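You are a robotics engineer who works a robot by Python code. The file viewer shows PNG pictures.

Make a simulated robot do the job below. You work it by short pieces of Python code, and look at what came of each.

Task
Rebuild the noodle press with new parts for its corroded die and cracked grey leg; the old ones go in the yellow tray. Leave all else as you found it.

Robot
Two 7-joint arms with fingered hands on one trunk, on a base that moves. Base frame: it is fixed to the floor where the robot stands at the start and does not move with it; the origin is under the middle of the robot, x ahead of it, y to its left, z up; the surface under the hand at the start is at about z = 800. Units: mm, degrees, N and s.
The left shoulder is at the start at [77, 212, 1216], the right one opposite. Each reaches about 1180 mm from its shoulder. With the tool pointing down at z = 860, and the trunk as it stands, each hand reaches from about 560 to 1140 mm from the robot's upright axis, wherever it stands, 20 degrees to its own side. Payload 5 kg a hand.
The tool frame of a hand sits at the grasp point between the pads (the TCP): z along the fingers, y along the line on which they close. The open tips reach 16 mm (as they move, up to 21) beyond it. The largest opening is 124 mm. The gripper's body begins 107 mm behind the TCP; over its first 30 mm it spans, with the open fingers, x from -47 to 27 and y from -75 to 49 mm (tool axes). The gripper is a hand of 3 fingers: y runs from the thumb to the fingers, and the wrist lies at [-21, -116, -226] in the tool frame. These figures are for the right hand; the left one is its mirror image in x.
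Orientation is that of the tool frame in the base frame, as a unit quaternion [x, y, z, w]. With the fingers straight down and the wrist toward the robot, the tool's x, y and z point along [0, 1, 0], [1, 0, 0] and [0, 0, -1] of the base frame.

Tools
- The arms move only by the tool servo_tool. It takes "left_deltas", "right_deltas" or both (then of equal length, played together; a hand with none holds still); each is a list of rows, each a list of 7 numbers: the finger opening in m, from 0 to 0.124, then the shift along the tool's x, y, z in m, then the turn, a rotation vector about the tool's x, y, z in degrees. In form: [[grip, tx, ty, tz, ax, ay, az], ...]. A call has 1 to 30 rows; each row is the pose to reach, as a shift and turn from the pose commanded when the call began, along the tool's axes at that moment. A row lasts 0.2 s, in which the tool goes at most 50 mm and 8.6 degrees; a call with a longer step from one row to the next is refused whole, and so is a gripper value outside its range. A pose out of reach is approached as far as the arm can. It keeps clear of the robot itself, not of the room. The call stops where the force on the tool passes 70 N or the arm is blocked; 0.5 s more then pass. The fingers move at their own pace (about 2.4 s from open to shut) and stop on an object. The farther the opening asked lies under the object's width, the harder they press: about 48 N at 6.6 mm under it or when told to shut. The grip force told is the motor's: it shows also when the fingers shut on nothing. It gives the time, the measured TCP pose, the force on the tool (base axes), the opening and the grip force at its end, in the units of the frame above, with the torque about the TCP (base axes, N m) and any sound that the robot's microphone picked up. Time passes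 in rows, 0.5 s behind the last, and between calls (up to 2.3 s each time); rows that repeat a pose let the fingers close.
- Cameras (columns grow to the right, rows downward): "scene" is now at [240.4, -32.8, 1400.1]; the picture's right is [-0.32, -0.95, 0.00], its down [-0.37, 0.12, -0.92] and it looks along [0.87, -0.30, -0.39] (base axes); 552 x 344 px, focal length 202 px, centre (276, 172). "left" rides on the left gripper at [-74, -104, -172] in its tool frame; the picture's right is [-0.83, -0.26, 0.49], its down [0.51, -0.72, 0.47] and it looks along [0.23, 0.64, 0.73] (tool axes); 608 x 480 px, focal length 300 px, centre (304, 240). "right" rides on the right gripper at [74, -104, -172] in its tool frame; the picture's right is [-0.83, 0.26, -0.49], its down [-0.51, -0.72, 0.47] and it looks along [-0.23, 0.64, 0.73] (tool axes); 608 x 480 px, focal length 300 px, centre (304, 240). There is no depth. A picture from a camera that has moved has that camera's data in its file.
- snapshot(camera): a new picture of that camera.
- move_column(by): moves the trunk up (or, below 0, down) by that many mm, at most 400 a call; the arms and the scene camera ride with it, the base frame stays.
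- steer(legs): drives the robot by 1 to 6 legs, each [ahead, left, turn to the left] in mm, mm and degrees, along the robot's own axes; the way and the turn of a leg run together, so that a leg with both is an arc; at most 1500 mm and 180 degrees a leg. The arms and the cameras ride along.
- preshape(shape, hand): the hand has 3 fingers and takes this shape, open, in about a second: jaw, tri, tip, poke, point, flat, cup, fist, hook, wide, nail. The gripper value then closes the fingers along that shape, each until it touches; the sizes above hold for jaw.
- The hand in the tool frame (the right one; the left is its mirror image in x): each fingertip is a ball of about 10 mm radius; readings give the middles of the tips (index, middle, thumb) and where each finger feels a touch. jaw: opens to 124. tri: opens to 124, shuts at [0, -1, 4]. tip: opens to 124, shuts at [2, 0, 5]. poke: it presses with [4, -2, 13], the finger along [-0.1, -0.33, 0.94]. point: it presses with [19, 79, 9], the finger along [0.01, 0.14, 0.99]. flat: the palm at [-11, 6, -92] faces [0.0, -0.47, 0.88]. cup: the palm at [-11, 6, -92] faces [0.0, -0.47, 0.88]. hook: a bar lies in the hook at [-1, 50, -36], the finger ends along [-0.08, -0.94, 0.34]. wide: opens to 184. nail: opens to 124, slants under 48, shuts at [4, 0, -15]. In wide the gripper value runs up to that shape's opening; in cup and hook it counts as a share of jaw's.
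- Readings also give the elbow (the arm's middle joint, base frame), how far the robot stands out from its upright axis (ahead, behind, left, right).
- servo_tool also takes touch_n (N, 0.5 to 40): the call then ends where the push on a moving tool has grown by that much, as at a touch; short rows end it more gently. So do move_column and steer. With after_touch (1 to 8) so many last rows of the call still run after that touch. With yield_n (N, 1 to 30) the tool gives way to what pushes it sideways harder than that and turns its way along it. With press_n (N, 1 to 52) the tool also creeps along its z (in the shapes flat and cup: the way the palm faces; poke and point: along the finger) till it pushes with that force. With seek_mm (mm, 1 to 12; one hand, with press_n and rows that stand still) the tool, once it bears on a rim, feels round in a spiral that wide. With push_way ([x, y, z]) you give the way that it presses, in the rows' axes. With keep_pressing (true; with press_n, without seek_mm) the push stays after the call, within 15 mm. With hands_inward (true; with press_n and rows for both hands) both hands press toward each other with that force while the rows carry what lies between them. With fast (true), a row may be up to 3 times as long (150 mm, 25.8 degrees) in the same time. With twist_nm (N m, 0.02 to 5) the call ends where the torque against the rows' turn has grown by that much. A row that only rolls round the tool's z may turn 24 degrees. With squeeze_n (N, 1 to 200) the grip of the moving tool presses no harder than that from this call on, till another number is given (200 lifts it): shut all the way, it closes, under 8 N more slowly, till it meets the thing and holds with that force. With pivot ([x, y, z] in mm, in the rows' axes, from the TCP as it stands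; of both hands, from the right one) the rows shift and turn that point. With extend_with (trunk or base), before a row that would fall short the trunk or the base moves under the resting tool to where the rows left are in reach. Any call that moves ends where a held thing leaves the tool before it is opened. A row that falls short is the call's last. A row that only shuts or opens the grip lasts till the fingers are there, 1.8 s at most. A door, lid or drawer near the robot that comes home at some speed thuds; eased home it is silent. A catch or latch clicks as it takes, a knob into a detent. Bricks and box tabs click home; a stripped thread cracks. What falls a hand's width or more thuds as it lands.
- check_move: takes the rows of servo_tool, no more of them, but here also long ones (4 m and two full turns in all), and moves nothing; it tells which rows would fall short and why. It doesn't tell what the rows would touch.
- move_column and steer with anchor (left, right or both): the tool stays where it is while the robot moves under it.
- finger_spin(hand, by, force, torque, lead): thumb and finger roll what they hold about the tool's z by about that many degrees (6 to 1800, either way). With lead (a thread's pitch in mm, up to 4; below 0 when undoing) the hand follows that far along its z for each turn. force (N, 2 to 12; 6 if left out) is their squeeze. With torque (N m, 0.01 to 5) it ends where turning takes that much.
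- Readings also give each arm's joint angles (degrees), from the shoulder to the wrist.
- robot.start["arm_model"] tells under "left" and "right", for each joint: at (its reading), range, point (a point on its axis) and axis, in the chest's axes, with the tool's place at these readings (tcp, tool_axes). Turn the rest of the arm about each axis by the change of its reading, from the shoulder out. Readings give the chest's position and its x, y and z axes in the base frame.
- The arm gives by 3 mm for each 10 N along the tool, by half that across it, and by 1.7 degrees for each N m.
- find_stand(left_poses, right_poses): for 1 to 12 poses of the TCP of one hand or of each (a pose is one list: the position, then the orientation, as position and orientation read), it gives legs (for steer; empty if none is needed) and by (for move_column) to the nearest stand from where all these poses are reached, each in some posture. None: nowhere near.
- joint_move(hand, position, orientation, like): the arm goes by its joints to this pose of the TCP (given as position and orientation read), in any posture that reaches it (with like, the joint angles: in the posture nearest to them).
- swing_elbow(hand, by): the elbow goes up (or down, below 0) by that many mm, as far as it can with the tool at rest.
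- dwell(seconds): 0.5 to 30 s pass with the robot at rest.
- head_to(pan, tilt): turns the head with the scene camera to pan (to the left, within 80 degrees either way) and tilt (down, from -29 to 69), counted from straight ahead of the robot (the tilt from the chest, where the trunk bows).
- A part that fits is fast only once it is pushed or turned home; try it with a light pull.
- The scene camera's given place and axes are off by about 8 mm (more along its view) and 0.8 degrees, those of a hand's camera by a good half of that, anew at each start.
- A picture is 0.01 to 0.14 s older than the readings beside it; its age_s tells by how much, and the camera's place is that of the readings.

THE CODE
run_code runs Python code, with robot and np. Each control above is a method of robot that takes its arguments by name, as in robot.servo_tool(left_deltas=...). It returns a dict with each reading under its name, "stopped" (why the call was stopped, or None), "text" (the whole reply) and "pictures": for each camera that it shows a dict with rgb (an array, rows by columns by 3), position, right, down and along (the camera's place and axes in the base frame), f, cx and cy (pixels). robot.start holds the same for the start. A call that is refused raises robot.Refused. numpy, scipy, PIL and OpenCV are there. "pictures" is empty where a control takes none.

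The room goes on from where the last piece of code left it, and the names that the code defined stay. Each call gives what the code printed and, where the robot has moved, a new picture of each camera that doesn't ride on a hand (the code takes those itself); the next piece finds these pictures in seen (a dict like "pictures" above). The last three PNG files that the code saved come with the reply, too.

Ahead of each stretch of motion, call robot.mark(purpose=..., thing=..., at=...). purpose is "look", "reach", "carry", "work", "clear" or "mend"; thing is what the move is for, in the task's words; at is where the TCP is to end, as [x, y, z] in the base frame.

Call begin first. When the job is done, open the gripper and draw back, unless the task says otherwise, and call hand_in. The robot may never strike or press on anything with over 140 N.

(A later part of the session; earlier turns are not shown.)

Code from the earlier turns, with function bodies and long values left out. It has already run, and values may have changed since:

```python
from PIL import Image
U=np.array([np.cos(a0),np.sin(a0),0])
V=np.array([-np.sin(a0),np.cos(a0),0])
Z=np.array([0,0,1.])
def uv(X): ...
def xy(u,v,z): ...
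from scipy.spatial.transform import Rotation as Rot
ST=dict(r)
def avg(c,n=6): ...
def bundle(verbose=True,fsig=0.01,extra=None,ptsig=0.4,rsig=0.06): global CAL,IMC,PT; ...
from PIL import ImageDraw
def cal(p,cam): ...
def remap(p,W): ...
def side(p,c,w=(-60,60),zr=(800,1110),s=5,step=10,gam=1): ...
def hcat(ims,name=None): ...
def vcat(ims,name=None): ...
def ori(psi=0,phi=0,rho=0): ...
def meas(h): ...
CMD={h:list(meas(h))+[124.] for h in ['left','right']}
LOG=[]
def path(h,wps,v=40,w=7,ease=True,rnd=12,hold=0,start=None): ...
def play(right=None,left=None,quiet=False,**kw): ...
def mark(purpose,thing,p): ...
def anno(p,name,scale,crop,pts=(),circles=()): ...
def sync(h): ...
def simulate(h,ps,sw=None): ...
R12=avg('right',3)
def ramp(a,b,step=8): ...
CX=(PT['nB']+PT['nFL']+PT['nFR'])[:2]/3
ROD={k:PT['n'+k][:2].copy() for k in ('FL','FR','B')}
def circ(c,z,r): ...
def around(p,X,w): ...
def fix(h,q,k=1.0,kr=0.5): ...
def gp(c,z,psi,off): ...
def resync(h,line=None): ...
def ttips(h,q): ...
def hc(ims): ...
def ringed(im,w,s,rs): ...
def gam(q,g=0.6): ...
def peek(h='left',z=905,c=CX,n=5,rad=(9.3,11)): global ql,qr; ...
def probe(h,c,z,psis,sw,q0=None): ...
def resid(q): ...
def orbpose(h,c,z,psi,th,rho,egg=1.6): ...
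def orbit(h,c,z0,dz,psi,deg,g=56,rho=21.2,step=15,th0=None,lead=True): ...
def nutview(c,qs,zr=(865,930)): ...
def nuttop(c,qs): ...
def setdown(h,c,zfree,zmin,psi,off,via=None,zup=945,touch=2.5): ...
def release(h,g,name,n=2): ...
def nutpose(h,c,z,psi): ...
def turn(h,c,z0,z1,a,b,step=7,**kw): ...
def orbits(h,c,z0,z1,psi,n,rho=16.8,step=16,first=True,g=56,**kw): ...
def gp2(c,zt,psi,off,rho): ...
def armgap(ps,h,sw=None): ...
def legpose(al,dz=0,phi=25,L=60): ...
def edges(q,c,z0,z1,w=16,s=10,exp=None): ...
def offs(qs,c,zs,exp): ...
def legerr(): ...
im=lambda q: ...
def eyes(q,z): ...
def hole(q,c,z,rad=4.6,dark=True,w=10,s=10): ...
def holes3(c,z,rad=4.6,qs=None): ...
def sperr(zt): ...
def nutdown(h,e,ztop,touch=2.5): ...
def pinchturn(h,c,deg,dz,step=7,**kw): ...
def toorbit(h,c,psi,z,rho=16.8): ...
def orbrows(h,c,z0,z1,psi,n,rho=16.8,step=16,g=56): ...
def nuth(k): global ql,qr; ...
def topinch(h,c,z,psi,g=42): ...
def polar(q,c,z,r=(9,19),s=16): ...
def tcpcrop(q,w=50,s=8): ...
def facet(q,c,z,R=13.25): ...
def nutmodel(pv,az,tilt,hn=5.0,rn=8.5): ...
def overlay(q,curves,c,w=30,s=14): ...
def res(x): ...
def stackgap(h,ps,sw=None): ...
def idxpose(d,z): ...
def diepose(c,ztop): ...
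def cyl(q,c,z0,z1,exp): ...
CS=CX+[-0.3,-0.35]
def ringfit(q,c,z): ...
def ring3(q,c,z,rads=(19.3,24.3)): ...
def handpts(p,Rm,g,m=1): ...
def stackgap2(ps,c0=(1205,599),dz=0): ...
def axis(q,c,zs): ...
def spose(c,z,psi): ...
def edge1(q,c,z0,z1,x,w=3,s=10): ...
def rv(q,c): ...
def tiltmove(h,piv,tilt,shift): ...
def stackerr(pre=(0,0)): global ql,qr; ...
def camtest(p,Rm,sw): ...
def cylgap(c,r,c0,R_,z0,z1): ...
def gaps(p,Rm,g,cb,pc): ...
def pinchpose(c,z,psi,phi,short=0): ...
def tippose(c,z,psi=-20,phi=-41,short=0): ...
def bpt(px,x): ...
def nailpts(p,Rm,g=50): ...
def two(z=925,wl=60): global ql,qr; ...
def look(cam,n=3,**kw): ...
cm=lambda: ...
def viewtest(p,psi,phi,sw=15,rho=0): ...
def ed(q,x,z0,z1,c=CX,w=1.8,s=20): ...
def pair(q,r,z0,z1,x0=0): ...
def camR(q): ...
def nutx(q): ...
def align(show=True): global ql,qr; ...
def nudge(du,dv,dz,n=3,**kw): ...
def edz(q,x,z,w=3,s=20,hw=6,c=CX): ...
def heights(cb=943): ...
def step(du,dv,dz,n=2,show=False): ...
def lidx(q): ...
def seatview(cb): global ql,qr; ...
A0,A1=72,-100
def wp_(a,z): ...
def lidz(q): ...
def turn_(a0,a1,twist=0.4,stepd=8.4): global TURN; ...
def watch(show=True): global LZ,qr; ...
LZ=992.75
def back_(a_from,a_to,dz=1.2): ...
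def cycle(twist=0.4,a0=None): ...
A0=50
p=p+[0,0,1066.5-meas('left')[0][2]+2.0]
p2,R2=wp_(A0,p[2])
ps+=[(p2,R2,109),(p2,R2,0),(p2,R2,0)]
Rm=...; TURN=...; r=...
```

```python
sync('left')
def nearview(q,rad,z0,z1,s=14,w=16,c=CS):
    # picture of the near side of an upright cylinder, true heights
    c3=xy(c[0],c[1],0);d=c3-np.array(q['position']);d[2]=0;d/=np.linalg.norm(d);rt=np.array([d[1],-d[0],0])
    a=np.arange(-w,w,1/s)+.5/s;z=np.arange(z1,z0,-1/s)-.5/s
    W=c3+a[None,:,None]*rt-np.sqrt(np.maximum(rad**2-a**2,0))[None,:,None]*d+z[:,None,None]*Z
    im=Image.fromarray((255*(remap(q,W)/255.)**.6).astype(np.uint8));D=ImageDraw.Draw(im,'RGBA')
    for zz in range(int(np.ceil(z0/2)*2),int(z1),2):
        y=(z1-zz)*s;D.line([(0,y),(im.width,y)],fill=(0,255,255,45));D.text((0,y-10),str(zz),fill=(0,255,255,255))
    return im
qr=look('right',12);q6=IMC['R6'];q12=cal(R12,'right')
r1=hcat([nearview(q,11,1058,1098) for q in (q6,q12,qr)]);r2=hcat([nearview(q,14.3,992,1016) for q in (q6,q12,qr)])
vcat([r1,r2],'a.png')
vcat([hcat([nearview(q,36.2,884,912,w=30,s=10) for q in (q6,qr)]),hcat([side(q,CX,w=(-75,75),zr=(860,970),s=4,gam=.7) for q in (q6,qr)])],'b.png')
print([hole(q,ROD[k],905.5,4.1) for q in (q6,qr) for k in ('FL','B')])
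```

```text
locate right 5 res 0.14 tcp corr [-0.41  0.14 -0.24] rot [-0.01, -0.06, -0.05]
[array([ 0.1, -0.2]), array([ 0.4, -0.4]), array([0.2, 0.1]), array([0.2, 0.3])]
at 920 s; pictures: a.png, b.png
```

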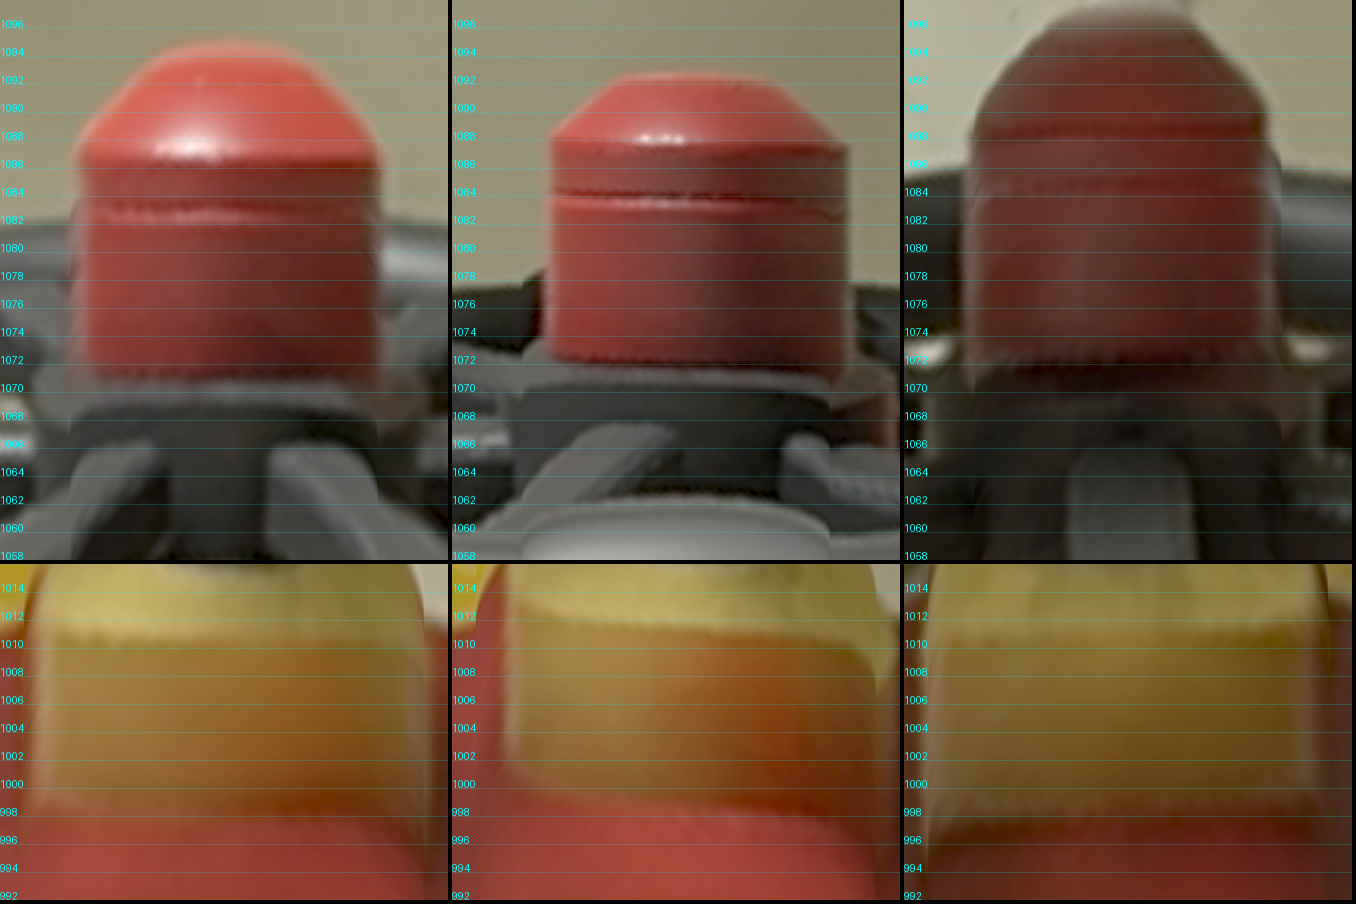

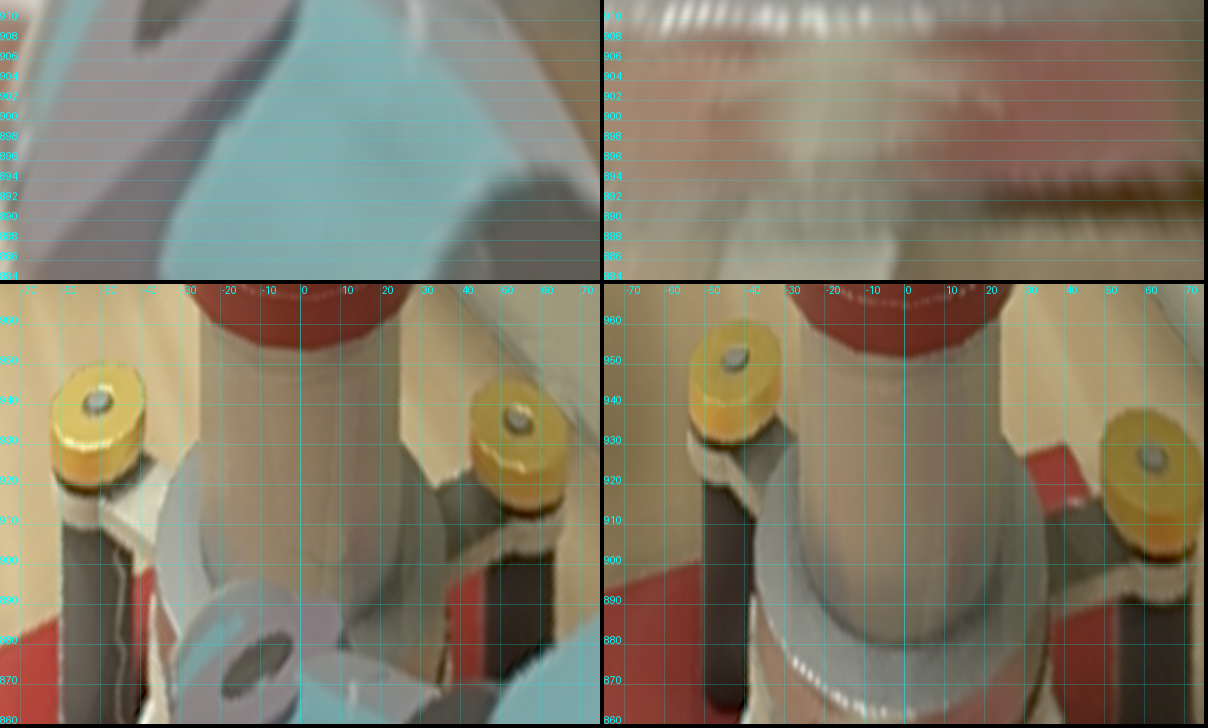

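```python
for l in LOG:
    if l[1]<82: print(l[0],l[1],np.round(l[3][0],1),'psi %.0f'%np.degrees(np.arctan2(-l[3][1][0,1],l[3][1][1,1])),l[5][l[0]+'_shape'],l[5][l[0]+'_finger_gap'],np.round(uv(l[5][l[0]+'_wrist_force']),1),np.round(uv(l[5][l[0]+'_wrist_torque']),2),str(l[4])[:70],[x for x in l[5]['text'].split('\n') if 'heard' in x or 'sound' in x])
print([(l[1],x) for l in LOG for x in l[5]['text'].split('\n') if 'heard' in x or 'sound' in x])
```

```text
right 20.4 [960.4 563.2 991.8] psi 0 jaw 82.2 [1.  0.3 1.5] [-0.01  0.02 -0.03] None []
right 22.1 [880.5 564.5 943.7] psi -0 jaw 66.3 [-0.6  0.2 -0.2] [-0.    0.04 -0.01] None []
right 23.9 [878.2 564.2 942.8] psi -0 jaw 37.3 [0.9 2.1 0.3] [-0.02 -0.02  0.04] None []
right 25.6 [878.8 564.  945.8] psi -0 jaw 35.6 [  1.4  -0.4 -10.3] [-0.13 -0.07  0.02] stopped in row 6 (right hand): the force on the tool changed by as muc []
right 27.3 [875.9 565.1 951.3] psi -1 jaw 34.1 [  1.3  -0.9 -26.6] [-0.2  -0.1  -0.04] None []
right 28.3 [878.3 564.7 949.9] psi -0 jaw 34.6 [1.9 2.3 2.9] [ 0.1  -0.09  0.03] None []
right 30.2 [876.7 564.9 949.8] psi 11 jaw 34.7 [0.9 1.5 4.2] [ 0.12 -0.08 -0.04] None []
right 34.3 [877.1 564.9 949.9] psi 11 jaw 70.8 [-0.5 -0.3  0.2] [-0.02 -0.02  0.03] None []
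left 34.3 [ 876.3  562.6 1065.9] psi -85 jaw 123.8 [ 0.3 -0.  -1. ] [-0.02 -0.03  0.02] None []
left 36.1 [ 874.6  561.  1066.2] psi -85 jaw 95.6 [-0.5  0.6  0.7] [ 0.02 -0.02 -0.01] None []
left 38.4 [ 877.5  561.9 1068. ] psi -29 jaw 94.1 [ 0.3 -0.3 -1.2] [-0.04  0.03 -0.02] None []
left 40.9 [ 878.5  565.9 1068.3] psi 45 jaw 95.0 [ 1.3  2.1 -2. ] [-0.06  0.02 -0.06] None []
left 46.0 [ 876.1  561.8 1067. ] psi -85 jaw 94.0 [-0.4 -0.1  0.2] [-0.01  0.1  -0.04] None []
left 49.9 [ 875.4  566.6 1068.6] psi 45 jaw 92.7 [-0.2  2.7  0.3] [-0.1  -0.08 -0.02] None []
left 55.0 [ 874.7  560.8 1067.8] psi -85 jaw 95.3 [ 0.1 -0.5 -0.4] [ 0.01 -0.   -0.03] None []
left 58.9 [ 875.7  567.1 1070. ] psi 45 jaw 92.6 [ 1.3  4.5 -1.5] [-0.06 -0.07 -0.04] None []
left 64.0 [ 872.5  561.5 1070.2] psi -85 jaw 102.0 [-3.6 -0.1 -0.9] [ 0.05  0.07 -0.03] None []
left 67.8 [ 877.3  565.1 1069. ] psi 45 jaw 100.2 [ 2.7 -1.9 -0.3] [-0.1  -0.06 -0.06] None []
left 72.5 [ 874.3  563.4 1071.7] psi -85 jaw 95.8 [0.2 0.8 0.3] [ 0.03 -0.02  0.02] None []
left 76.4 [ 876.6  566.3 1072.2] psi 45 jaw 94.5 [-0.3  0.5  0.6] [0.02 0.03 0.01] None []
left 78.2 [ 876.3  566.9 1078.8] psi 45 jaw 92.6 [-0.   1.7 -1.4] [ 0.03 -0.    0.04] None ['heard: pop, pop']
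left 80.1 [ 876.7  565.2 1070.7] psi 45 jaw 92.9 [-1.1  1.9 10.1] [-0.08 -0.06  0.  ] None ['heard: snap']
[(78.2, 'heard: pop, pop'), (80.1, 'heard: snap'), (109.8, 'heard: pop'), (109.8, 'heard: pop'), (122.2, 'heard: snap'), (609.3, 'heard: thud')]
at 920 s; pictures: none, as the robot has not moved
```

```python
p,Rm,_=CMD['left'];a=np.degrees(np.arctan2(-Rm[0,1],Rm[1,1]))
mark('work','noodle press barrel',p)
r=play(left=[(p,Rot.from_euler('z',-x,degrees=True).as_matrix()@Rm,0) for x in np.arange(2,17,2.)],twist_nm=0.25)
R2=meas('left')[1];a2=np.degrees(np.arctan2(-R2[0,1],R2[1,1]));print('turned %.1f'%(a-a2))
if r['stopped']: sync('left')
```

```text
t 923.4 stopped None
  > left_touch: [[-6.8, 46.9, 6.2], [14.4, 47.0, 5.6], [1.1, -51.7, 2.4]]
  > left joints allow a turn about the tool's z of: [90.0, -140.0]
left pos [ 877.47  563.31 1067.  ] -cmd [-0.06  0.08 -0.3 ] rot [0.33, -0.07, 0.48] F [ 1.35 -3.59 -0.7 ] T [-0.02, -0.03, 0.3] gap 96.3 grip 18.3
   tips [[-9.2, 53.9, 6.3], [16.4, 54.2, 4.8], [-0.6, -60.6, 3.8]] q [79, 26, -72, 78, 61, -60, 19] sw -17 {'card': 125, 'shelf': 88, 'brk': 183, 'wall': 112, 'low': 1130} chest [ 881.93 -288.4  1380.9 ]
turned 15.5
at 923 s; pictures: scene
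```

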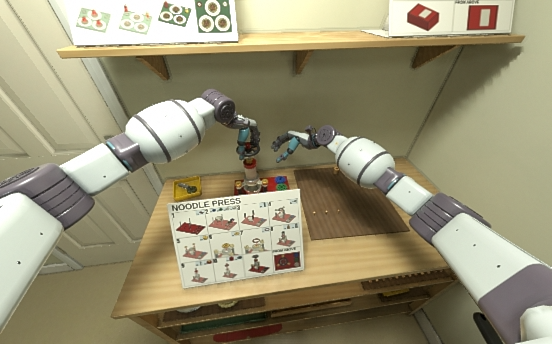

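```python
qb4=qr;qr=look('right',12)
def unwrap(q,rad,z0,z1,s=12,c=CS,half=70):
    c3=xy(c[0],c[1],0);d=uv(np.array(q['position'])-c3);az=np.degrees(np.arctan2(d[1],d[0]))
    a=np.arange(round(az/10)*10-half,round(az/10)*10+half,.15);z=np.arange(z1,z0,-1/s)
    W=c3+rad*(np.cos(np.radians(a))[None,:,None]*U+np.sin(np.radians(a))[None,:,None]*V)+z[:,None,None]*Z
    im=Image.fromarray((255*(remap(q,W)/255.)**.6).astype(np.uint8));D=ImageDraw.Draw(im,'RGBA')
    for x in range(int(a[0]),int(a[-1]),10): D.line([((x-a[0])/.15,0),((x-a[0])/.15,12)],fill='cyan');D.text(((x-a[0])/.15+2,0),str(x),fill='cyan')
    return im
def spokes(q,z=1065,rr=(18,32),c=CS):
    a=np.arange(-120,90,.2);r_=np.arange(*rr,.1)
    W=xy(c[0],c[1],z)+r_[:,None,None]*(np.cos(np.radians(a))[None,:,None]*U+np.sin(np.radians(a))[None,:,None]*V)
    im=Image.fromarray((255*(remap(q,W)/255.)**.5).astype(np.uint8));D=ImageDraw.Draw(im)
    for x in range(-120,90,10): D.line([((x+120)*5,0),((x+120)*5,12)],fill='cyan');D.text(((x+120)*5+2,0),str(x),fill='cyan')
    return im
vcat([spokes(qb4),spokes(qr),unwrap(qb4,29.7,972,1002,s=9),unwrap(qr,29.7,972,1002,s=9)],'a.png')
print([hole(q,ROD[k],905.5,4.1) for q in (qb4,qr) for k in ('FL','B')])
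```

```text
locate right 4 res 0.10 tcp corr [-0.38  0.05 -0.09] rot [-0.01, -0.05, -0.05]
[array([0.2, 0.1]), array([0.2, 0.3]), array([ 0.1, -0.2]), array([-0.1, -0.1])]
at 923 s; pictures: a.png
```

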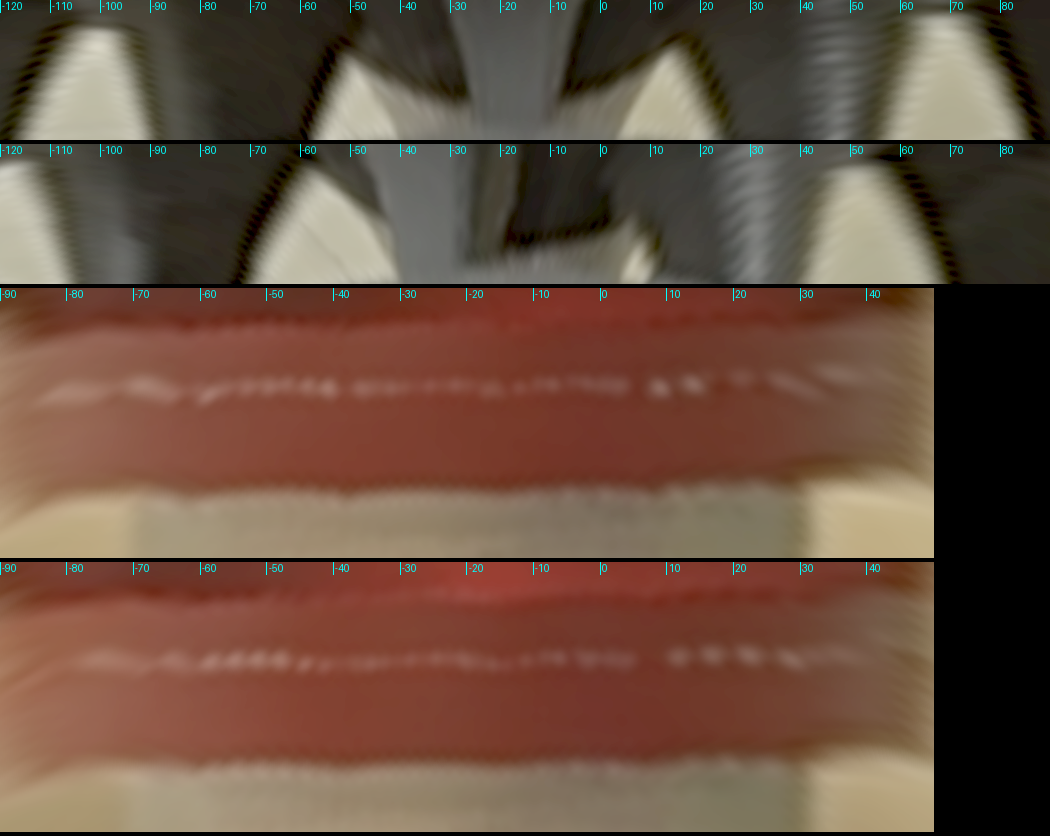

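```python
ql=look('left',5);print(ql['true'],CMD['left'][0])
p,Rm,_=CMD['left'];err=ql['true']-p;print(err)
psi=np.degrees(np.arctan2(-Rm[0,1],Rm[1,1]))
pk,Rk=gp(CS,1091.5,psi,(3.7,1.0));mark('reach','red knob of the noodle press',pk)
pk=pk-np.r_[0.5*err[:2],err[2]]
ps=[(p,Rm,108),(p,Rm,118)]+path('left',[(p+[0,0,24],Rk,118,12),(pk+[0,0,2],Rk,70),(pk,Rk,40)],start=[p,Rm,118],rnd=8)
r=play(left=ps);ST['left_touch']=None
ql=look('left',6);qr=look('right',8);T=ttips('left',ql);print(ql['true'],np.round(T,1),gp(CS,1091.5,psi,(3.7,1.0))[0])
hcat([side(qr,CX,w=(-65,65),zr=(1020,1130),s=7,step=10,gam=.7),anno(gam(ql),None,6,around(ql,(CX[0],CX[1],1085),64))],'a.png')
```

```text
locate left 7 res 0.13 tcp corr [ 0.3   0.12 -0.25] rot [-0.02, -0.04, -0.17]
[ 877.63  563.72 1066.59] [ 877.53  563.23 1067.3 ]
[ 0.1   0.49 -0.71]
t 930.6 stopped None
  > left joints allow a turn about the tool's z of: [90.0, -150.0]
left pos [ 876.6   561.45 1092.6 ] -cmd [-0.8   1.04  0.39] rot [-0.11, -0.12, -0.35] F [ 1.08  0.04 -0.7 ] T [-0.02, 0.02, -0.01] gap 39.0 grip 0.1
   tips [[-8.1, 28.8, 4.9], [15.8, 29.6, 4.6], [0.4, -30.3, 4.4]] q [80, 26, -71, 79, 63, -62, 18] sw -18 {'card': 142, 'shelf': 63, 'brk': 169, 'wall': 113, 'low': 1154} chest [ 881.8  -287.88 1380.9 ]
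locate left 7 res 0.13 tcp corr [ 1.3  -0.81  0.13] rot [0.04, 0.09, -0.1]
locate right 5 res 0.15 tcp corr [-0.45  0.16 -0.23] rot [-0.01, -0.06, -0.05]
[ 876.13  561.35 1090.97] [[ 898.6  581.1 1086.1]
 [ 879.   594.8 1086.3]
 [ 859.3  536.1 1086.6]] [ 877.45  560.65 1091.5 ]
at 931 s; pictures: scene, a.png
```

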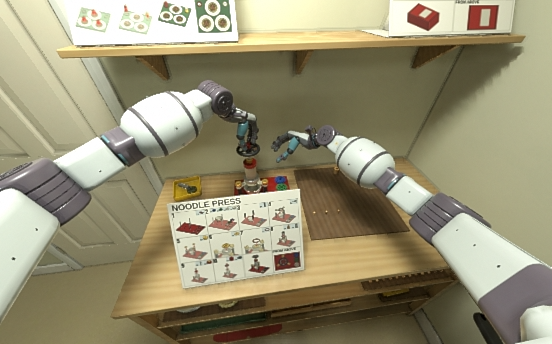

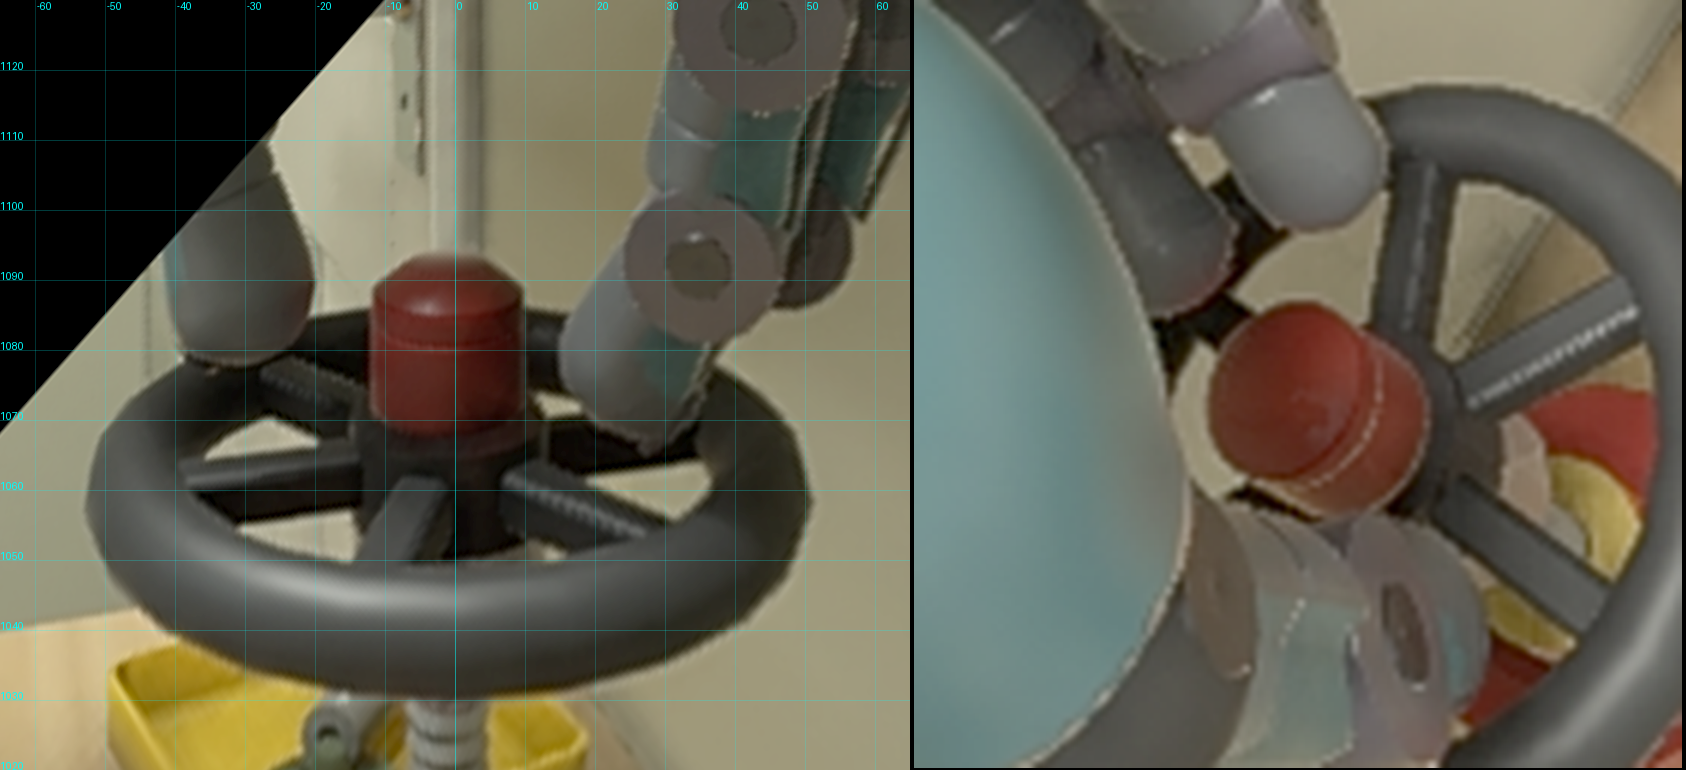

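```python
p,Rm,_=CMD['left'];p=p+[0.8,-1.1,-0.5]
mark('reach','red knob of the noodle press',p)
r=play(left=[(p,Rm,28),(p,Rm,0),(p,Rm,0)],squeeze_n=28)
z0=meas('left')[0][2]
if not r['stopped'] and r['left_finger_gap']>5:
    mark('work','red knob of the noodle press',p+[0,0,-2])
    r=play(left=[(p,Rm,0)]*8,press_n=16)
qr=look('right',10)
hcat([nearview(q,11,1058,1098) for q in (q6,qb4,qr)],'a.png')
```

```text
t 932.3 stopped None
  > left_mean force: [0.27, -0.22, 0.13]
  > left_touch: [[-3.6, 7.7, 4.1], [10.8, 11.4, 5.4], [2.8, -7.9, 3.1]]
  > right_mean force: [0.14, -0.13, -0.32]
  > left joints allow a turn about the tool's z of: [90.0, -150.0]
left pos [ 877.23  560.06 1091.7 ] -cmd [-0.97  0.75 -0.01] rot [-0.11, -0.12, -0.35] F [ 0.46 -1.15 -0.4 ] T [0.0, 0.01, 0.03] gap 13.5 grip 19.9
   tips [[-8.6, 9.4, 2.5], [15.1, 17.2, 4.7], [-1.0, -15.1, 2.1]] q [80, 26, -71, 79, 62, -63, 18] sw -18 {'card': 142, 'shelf': 62, 'brk': 170, 'wall': 115, 'low': 1155} chest [ 881.67 -288.21 1380.9 ]
t 934.0 stopped None
  > left_mean force: [-1.65, -1.22, 12.38]
  > left_touch: [[-4.0, 7.9, 6.1], [12.0, 10.7, 4.0], [0.5, -7.7, 2.8]]
  > right_mean force: [0.1, 0.0, 0.14]
  > left joints allow a turn about the tool's z of: [90.0, -150.0]
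  > heard: snap
left pos [ 877.67  560.13 1085.6 ] -cmd [-0.53  0.82 -6.11] rot [0.35, -0.33, -0.44] F [-0.27 -2.54 14.9 ] T [0.05, 0.02, 0.0] gap 12.0 grip 28.0
   tips [[-8.9, 8.6, 2.6], [15.0, 15.9, 4.3], [-1.3, -15.5, 1.6]] q [80, 26, -71, 79, 62, -62, 18] sw -18 {'card': 139, 'shelf': 67, 'brk': 173, 'wall': 115, 'low': 1152} chest [ 881.25 -289.51 1382.5 ]
locate right 4 res 0.11 tcp corr [-0.25 -0.83  0.34] rot [-0.07, -0.09, -0.01]
at 934 s; pictures: scene, a.png
```

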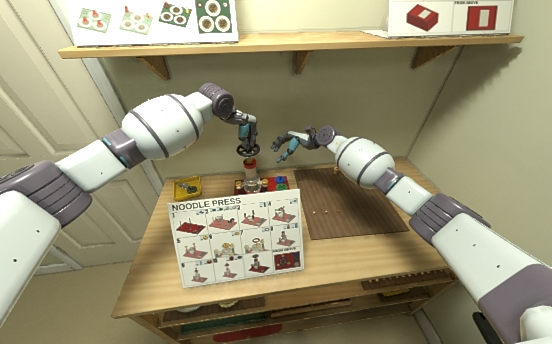

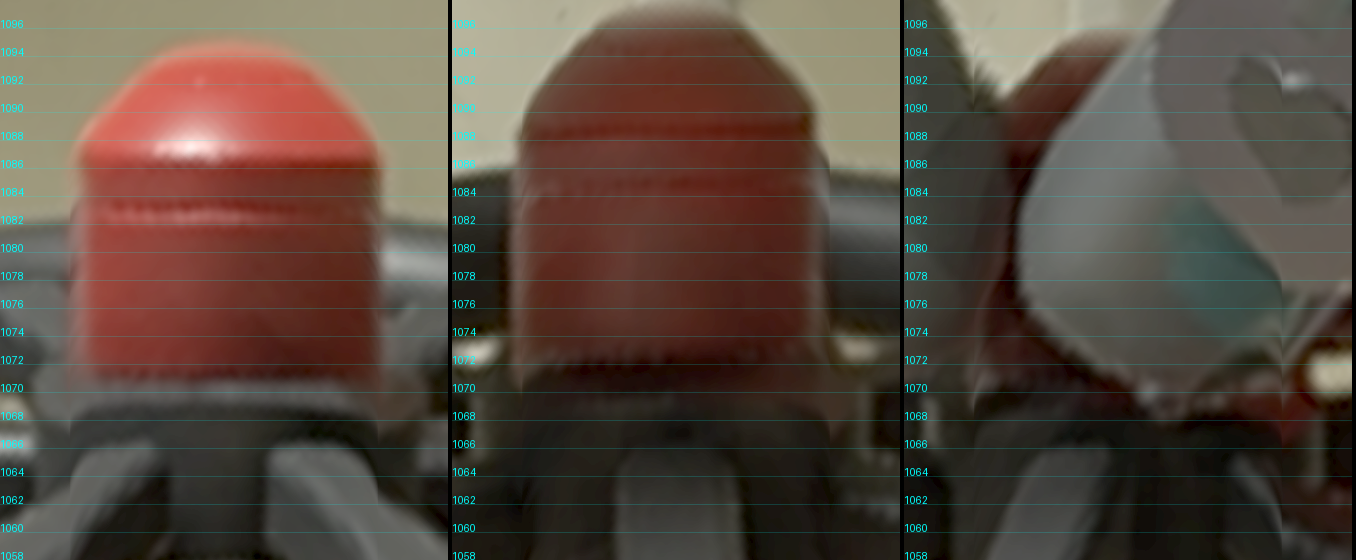

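```python
p,Rm,_=CMD['left'];mark('work','red knob of the noodle press',meas('left')[0]+[0,0,2])
r=play(left=path('left',[(p+[0,0,5.0],None,0)],v=1.5,hold=1))
fz=uv(r.get('left_mean force',r['left_wrist_force']))[2];print(fz)
```

```text
t 935.3 stopped None
  > left_touch: [[-3.8, 7.1, 4.4], [12.4, 11.5, 3.8], [1.2, -8.2, 1.2]]
  > left joints allow a turn about the tool's z of: [90.0, -150.0]
left pos [ 877.57  559.93 1086.  ] -cmd [ -0.63   0.62 -10.71] rot [0.35, -0.22, -0.44] F [ 0.65 -4.83  5.3 ] T [0.09, -0.02, -0.05] gap 11.6 grip 27.5
   tips [[-8.9, 8.6, 2.6], [17.5, 15.8, 4.8], [-2.3, -14.1, 1.9]] q [80, 26, -71, 79, 62, -62, 18] sw -18 {'card': 139, 'shelf': 67, 'brk': 173, 'wall': 115, 'low': 1151} chest [ 881.49 -288.47 1381.6 ]
5.3
at 935 s; pictures: scene
```

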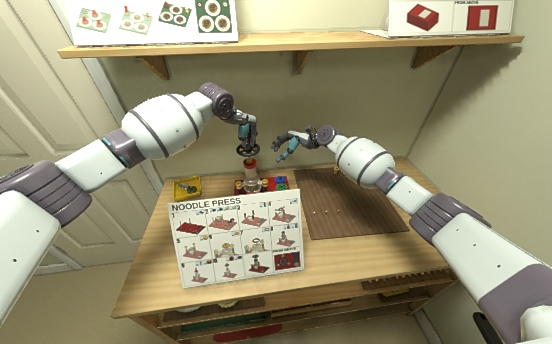

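```python
p,Rm,_=CMD['left']
r=play(left=path('left',[(p+[0,-0.5,4.3],None,0)],v=1.5,hold=1))
```

```text
t 936.7 stopped None
  > left_touch: [[-3.9, 6.8, 6.0], [11.6, 10.6, 4.1], [2.2, -7.8, 3.2]]
  > left joints allow a turn about the tool's z of: [90.0, -150.0]
left pos [ 879.45  557.84 1087.6 ] -cmd [  1.25  -0.97 -13.41] rot [0.01, -0.23, -0.35] F [ 1.28 -0.92 -0.1 ] T [0.03, -0.06, 0.04] gap 11.1 grip 27.8
   tips [[-8.4, 8.9, 3.7], [17.5, 15.8, 4.8], [-0.8, -14.2, 2.3]] q [80, 26, -71, 79, 62, -62, 18] sw -18 {'card': 138, 'shelf': 67, 'brk': 173, 'wall': 116, 'low': 1151} chest [ 881.65 -287.49 1381.  ]
at 937 s; pictures: scene
```

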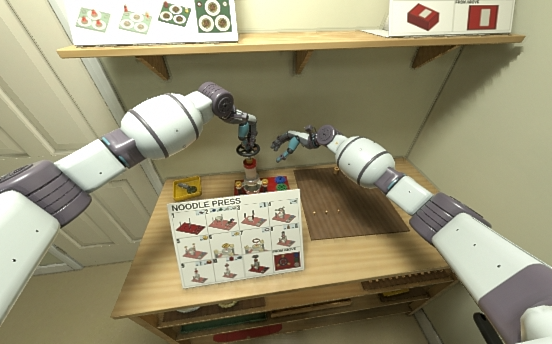

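```python
p,Rm,_=CMD['left']
r=play(left=path('left',[(p+[0,0,2.5],None,0)],v=1.5,hold=2))
qr=look('right',10)
hcat([nearview(q,11,1058,1098) for q in (q6,qb4,qr)],'a.png')
```

```text
t 937.9 stopped None
  > left_mean force: [-1.04, -3.26, 0.16]
  > left_touch: [[-4.9, 6.0, 3.4], [12.3, 12.1, 4.4], [2.0, -6.7, 3.5]]
  > right_mean force: [0.07, -0.17, 0.08]
  > left joints allow a turn about the tool's z of: [90.0, -150.0]
left pos [ 878.91  558.07 1088.  ] -cmd [  0.72  -0.74 -15.51] rot [0.0, -0.11, -0.35] F [ 0.77 -3.64 -0.1 ] T [0.06, -0.0, 0.05] gap 9.9 grip 28.2
   tips [[-8.1, 8.1, 3.2], [15.7, 17.4, 5.2], [-1.2, -13.8, 4.3]] q [80, 26, -71, 79, 62, -62, 18] sw -18 {'card': 140, 'shelf': 65, 'brk': 172, 'wall': 115, 'low': 1153} chest [ 881.62 -287.63 1381.  ]
locate right 4 res 0.09 tcp corr [-0.9  -1.06 -0.43] rot [-0.06, -0.07, 0.03]
at 938 s; pictures: scene, a.png
```

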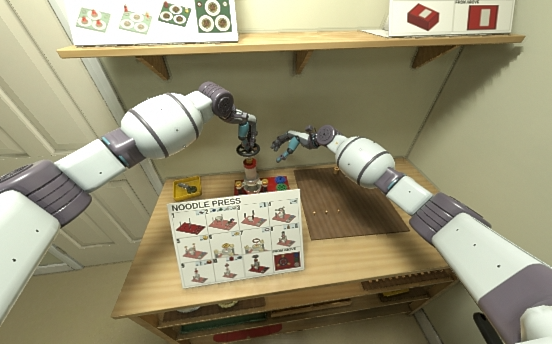

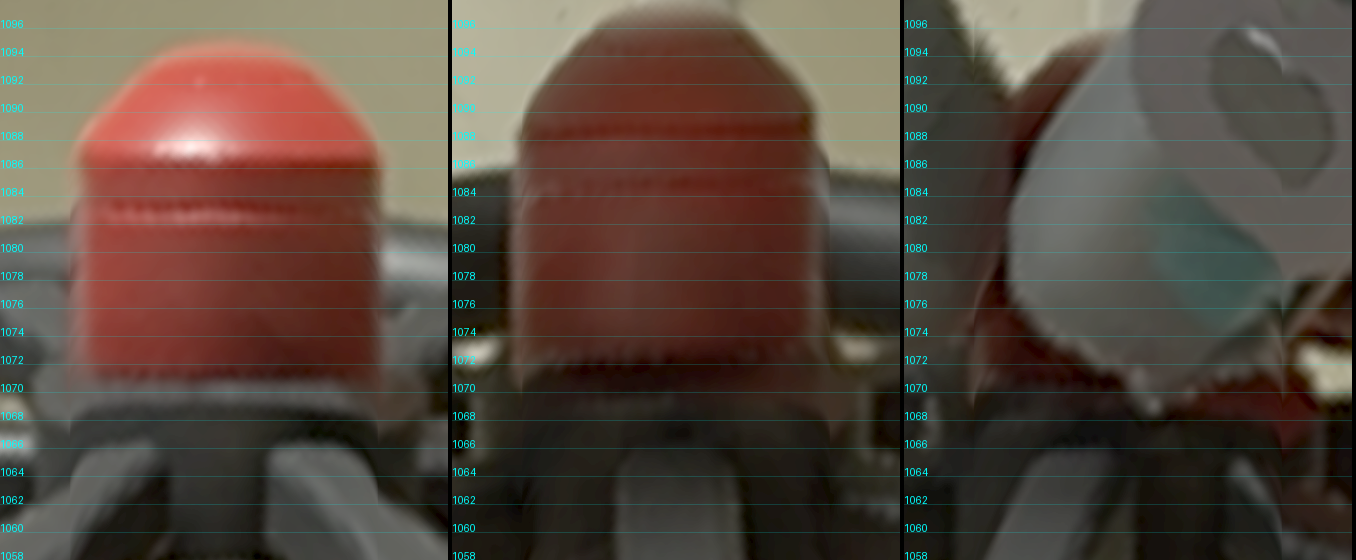

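```python
qn=qr;sync('left');p,Rm,_=CMD['left']
pe=np.array([700,500,1075.])
mark('clear','noodle press',pe)
psl=[(p,Rm,24),(p,Rm,40),(p+[0,0,2],Rm,52)]+path('left',[(p+[0,0,27],None,70,14),((800,535,1117),None,100),(pe,ori(-35),110)],v=30,start=[p+[0,0,2],Rm,52],rnd=8)
pr0,Rr0,_=CMD['right']
psr=[(pr0,Rr0,74)]*3+path('right',[((1065,590,1030),None,110)],v=14)
simulate('left',psl);simulate('right',psr)
c,rr=handpts(*psr[-1]);print('wall',(725-c[:,1]-rr).min())
r=play(left=psl,right=psr,squeeze_n=200)
ql=look('left',10);qr=look('right',10)
hcat([anno(gam(ql),None,1.6,(0,0,608,480)),anno(gam(qr),None,1.6,(0,0,608,480))],'a.png')
vcat([hcat([nearview(q,11,1058,1098) for q in (q6,qr,ql)]),hcat([nearview(q,14.3,992,1016) for q in (q6,qr,ql)])],'b.png')
hcat([side(q,CX,w=(-85,85),zr=(770,1110),s=3,step=10,gam=.8) for q in (ql,qr)],'c.png')
```

```text
left n 13 worst {'card': 139, 'shelf': 39, 'brk': 109, 'wall': 116, 'low': 1139} ikerr 0.0 qend [ 72.  45. -63.  92.  69. -62.   7.]
right n 10 worst {'card': 150, 'shelf': 212, 'brk': 222, 'wall': 72, 'low': 1025} ikerr 0.0 qend [  57.   37.  -44.   68.  -86.   46. -165.]
wall 41.99911010187452
t 942.2 stopped None
  > left joints allow a turn about the tool's z of: [160.0, -170.0]
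  > right joints allow a turn about the tool's z of: [120.0, 0.0]
right pos [1064.89  591.34 1036.3 ] -cmd [-0.11  1.34  6.3 ] rot [0.25, 0.19, -0.11] F [-0.02 -0.14 -0.2 ] T [0.01, -0.01, -0.01] gap 110.2 grip 0.1
   tips [[9.0, 64.4, 4.8], [-15.3, 63.6, 5.2], [0.3, -65.5, 3.9]] q [57, 38, -45, 69, -85, 45, -165] sw -31 {'card': 208, 'shelf': 208, 'brk': 219, 'wall': 80, 'low': 1059} chest [ 881.48 -287.61 1381.3 ]
left pos [ 697.56  501.12 1077.2 ] -cmd [-2.44  1.12  2.2 ] rot [0.12, -0.11, 0.34] F [-0.09 -0.56  0.1 ] T [-0.02, -0.02, -0.02] gap 105.0 grip 0.1
   tips [[-9.5, 63.3, 5.3], [15.3, 61.9, 5.1], [-0.3, -64.1, 4.1]] q [75, 46, -68, 92, 70, -60, 8] sw -15 {'card': 164, 'shelf': 94, 'brk': 128, 'wall': 173, 'low': 1141} chest [ 881.48 -287.61 1381.3 ]
locate left 5 res 0.11 tcp corr [0.84 0.19 0.68] rot [0.1, 0.0, -0.07]
locate right 6 res 0.07 tcp corr [-1.19 -0.26  0.38] rot [-0.0, -0.11, -0.02]
at 942 s; pictures: scene, a.png, b.png, c.png
```

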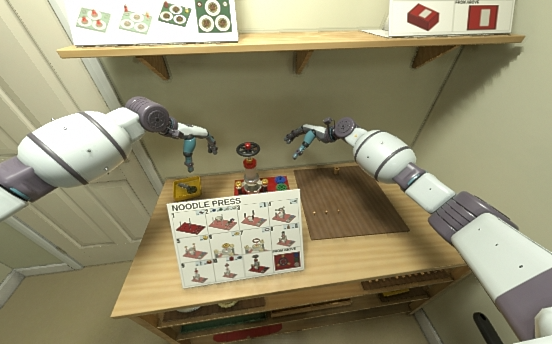

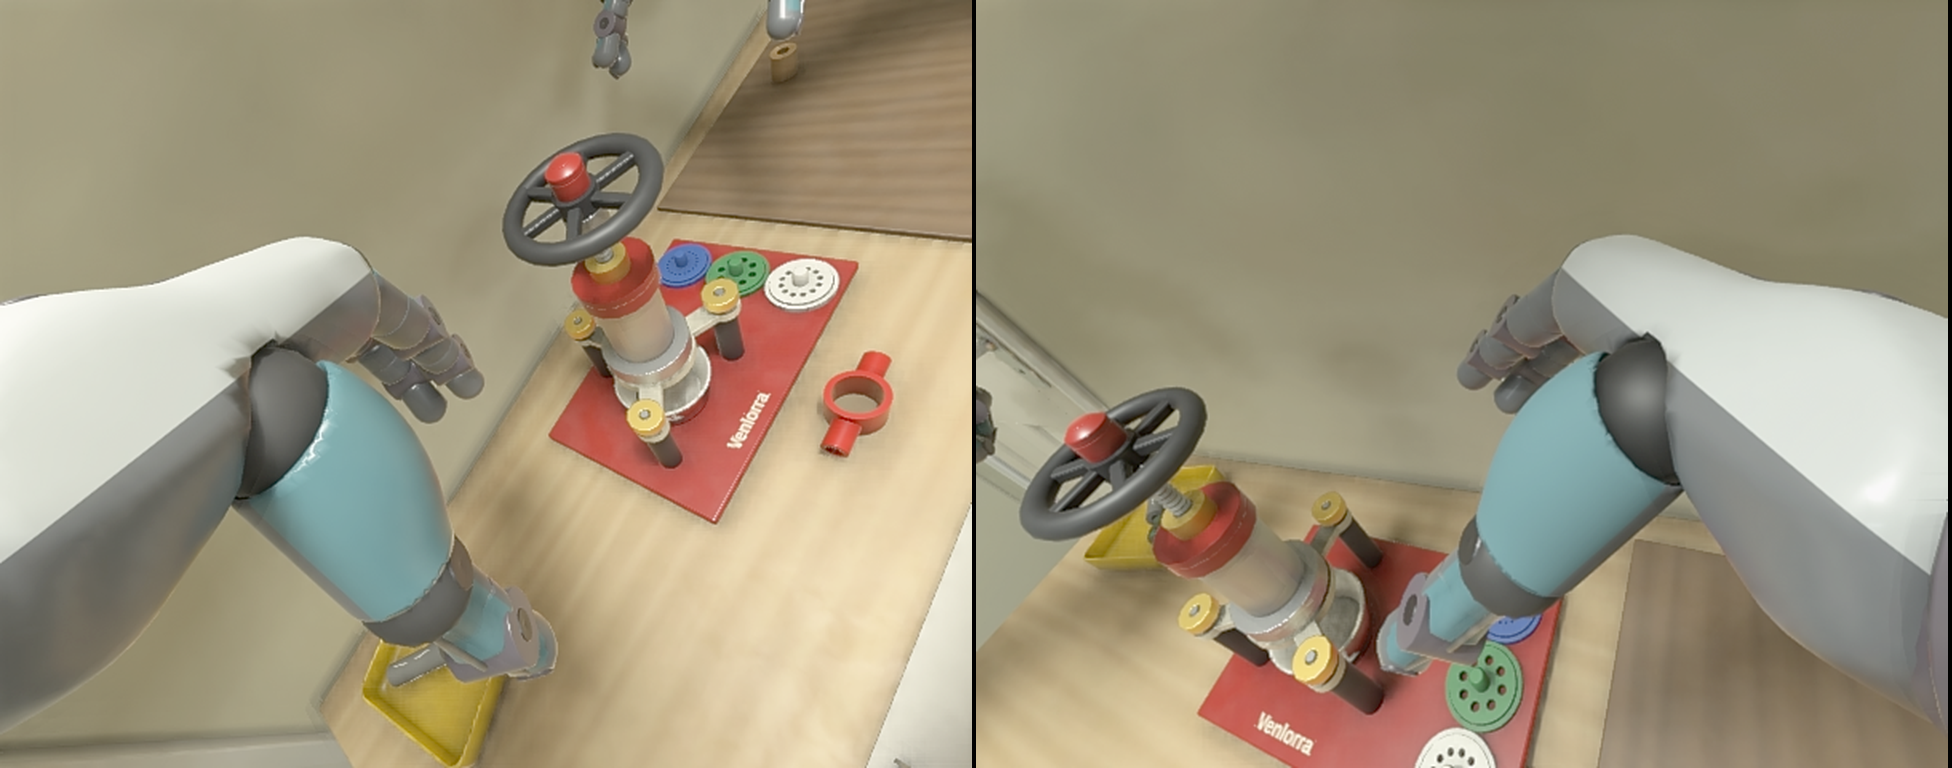

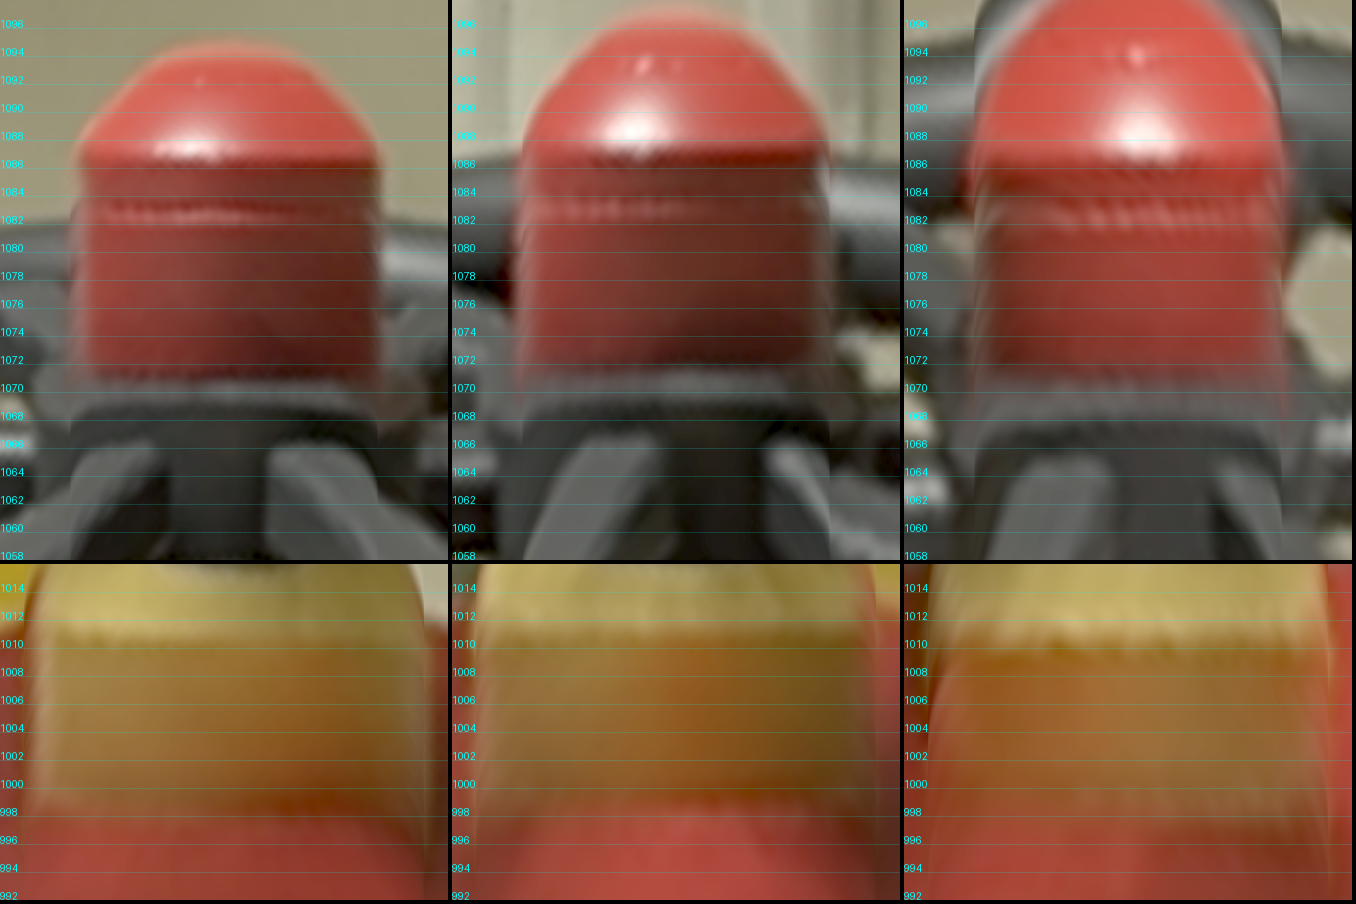

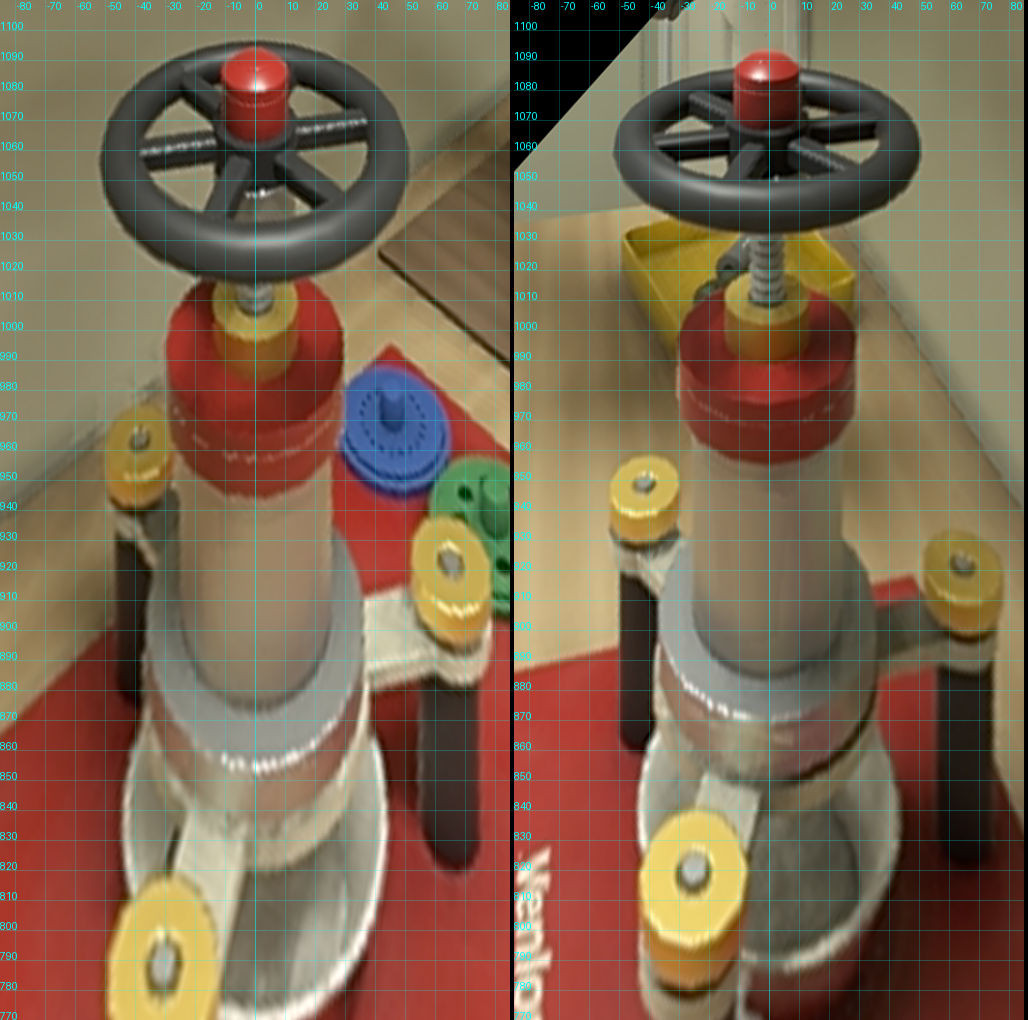

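```python
s=cal(avg('scene',10),'scene')
def plan(q,u0,u1,v0,v1,z=806,k=1.6):
    a=np.arange(u0,u1,1/k);b=np.arange(v1,v0,-1/k);W=xy(0,0,z)+a[None,:,None]*U+b[:,None,None]*V
    return Image.fromarray(remap(q,W))
vcat([anno(IMC['S5'],None,5,(150,130,430,290)),anno(s,None,5,(150,130,430,290))],'a.png')
vcat([hcat([plan(IMC['L5'],470,1070,380,725),plan(IMC['R5'],950,1550,380,725)]),hcat([plan(ql,470,1070,380,725),plan(ql,950,1550,380,725)])],'b.png')
```

```text
at 942 s; pictures: a.png, b.png
```

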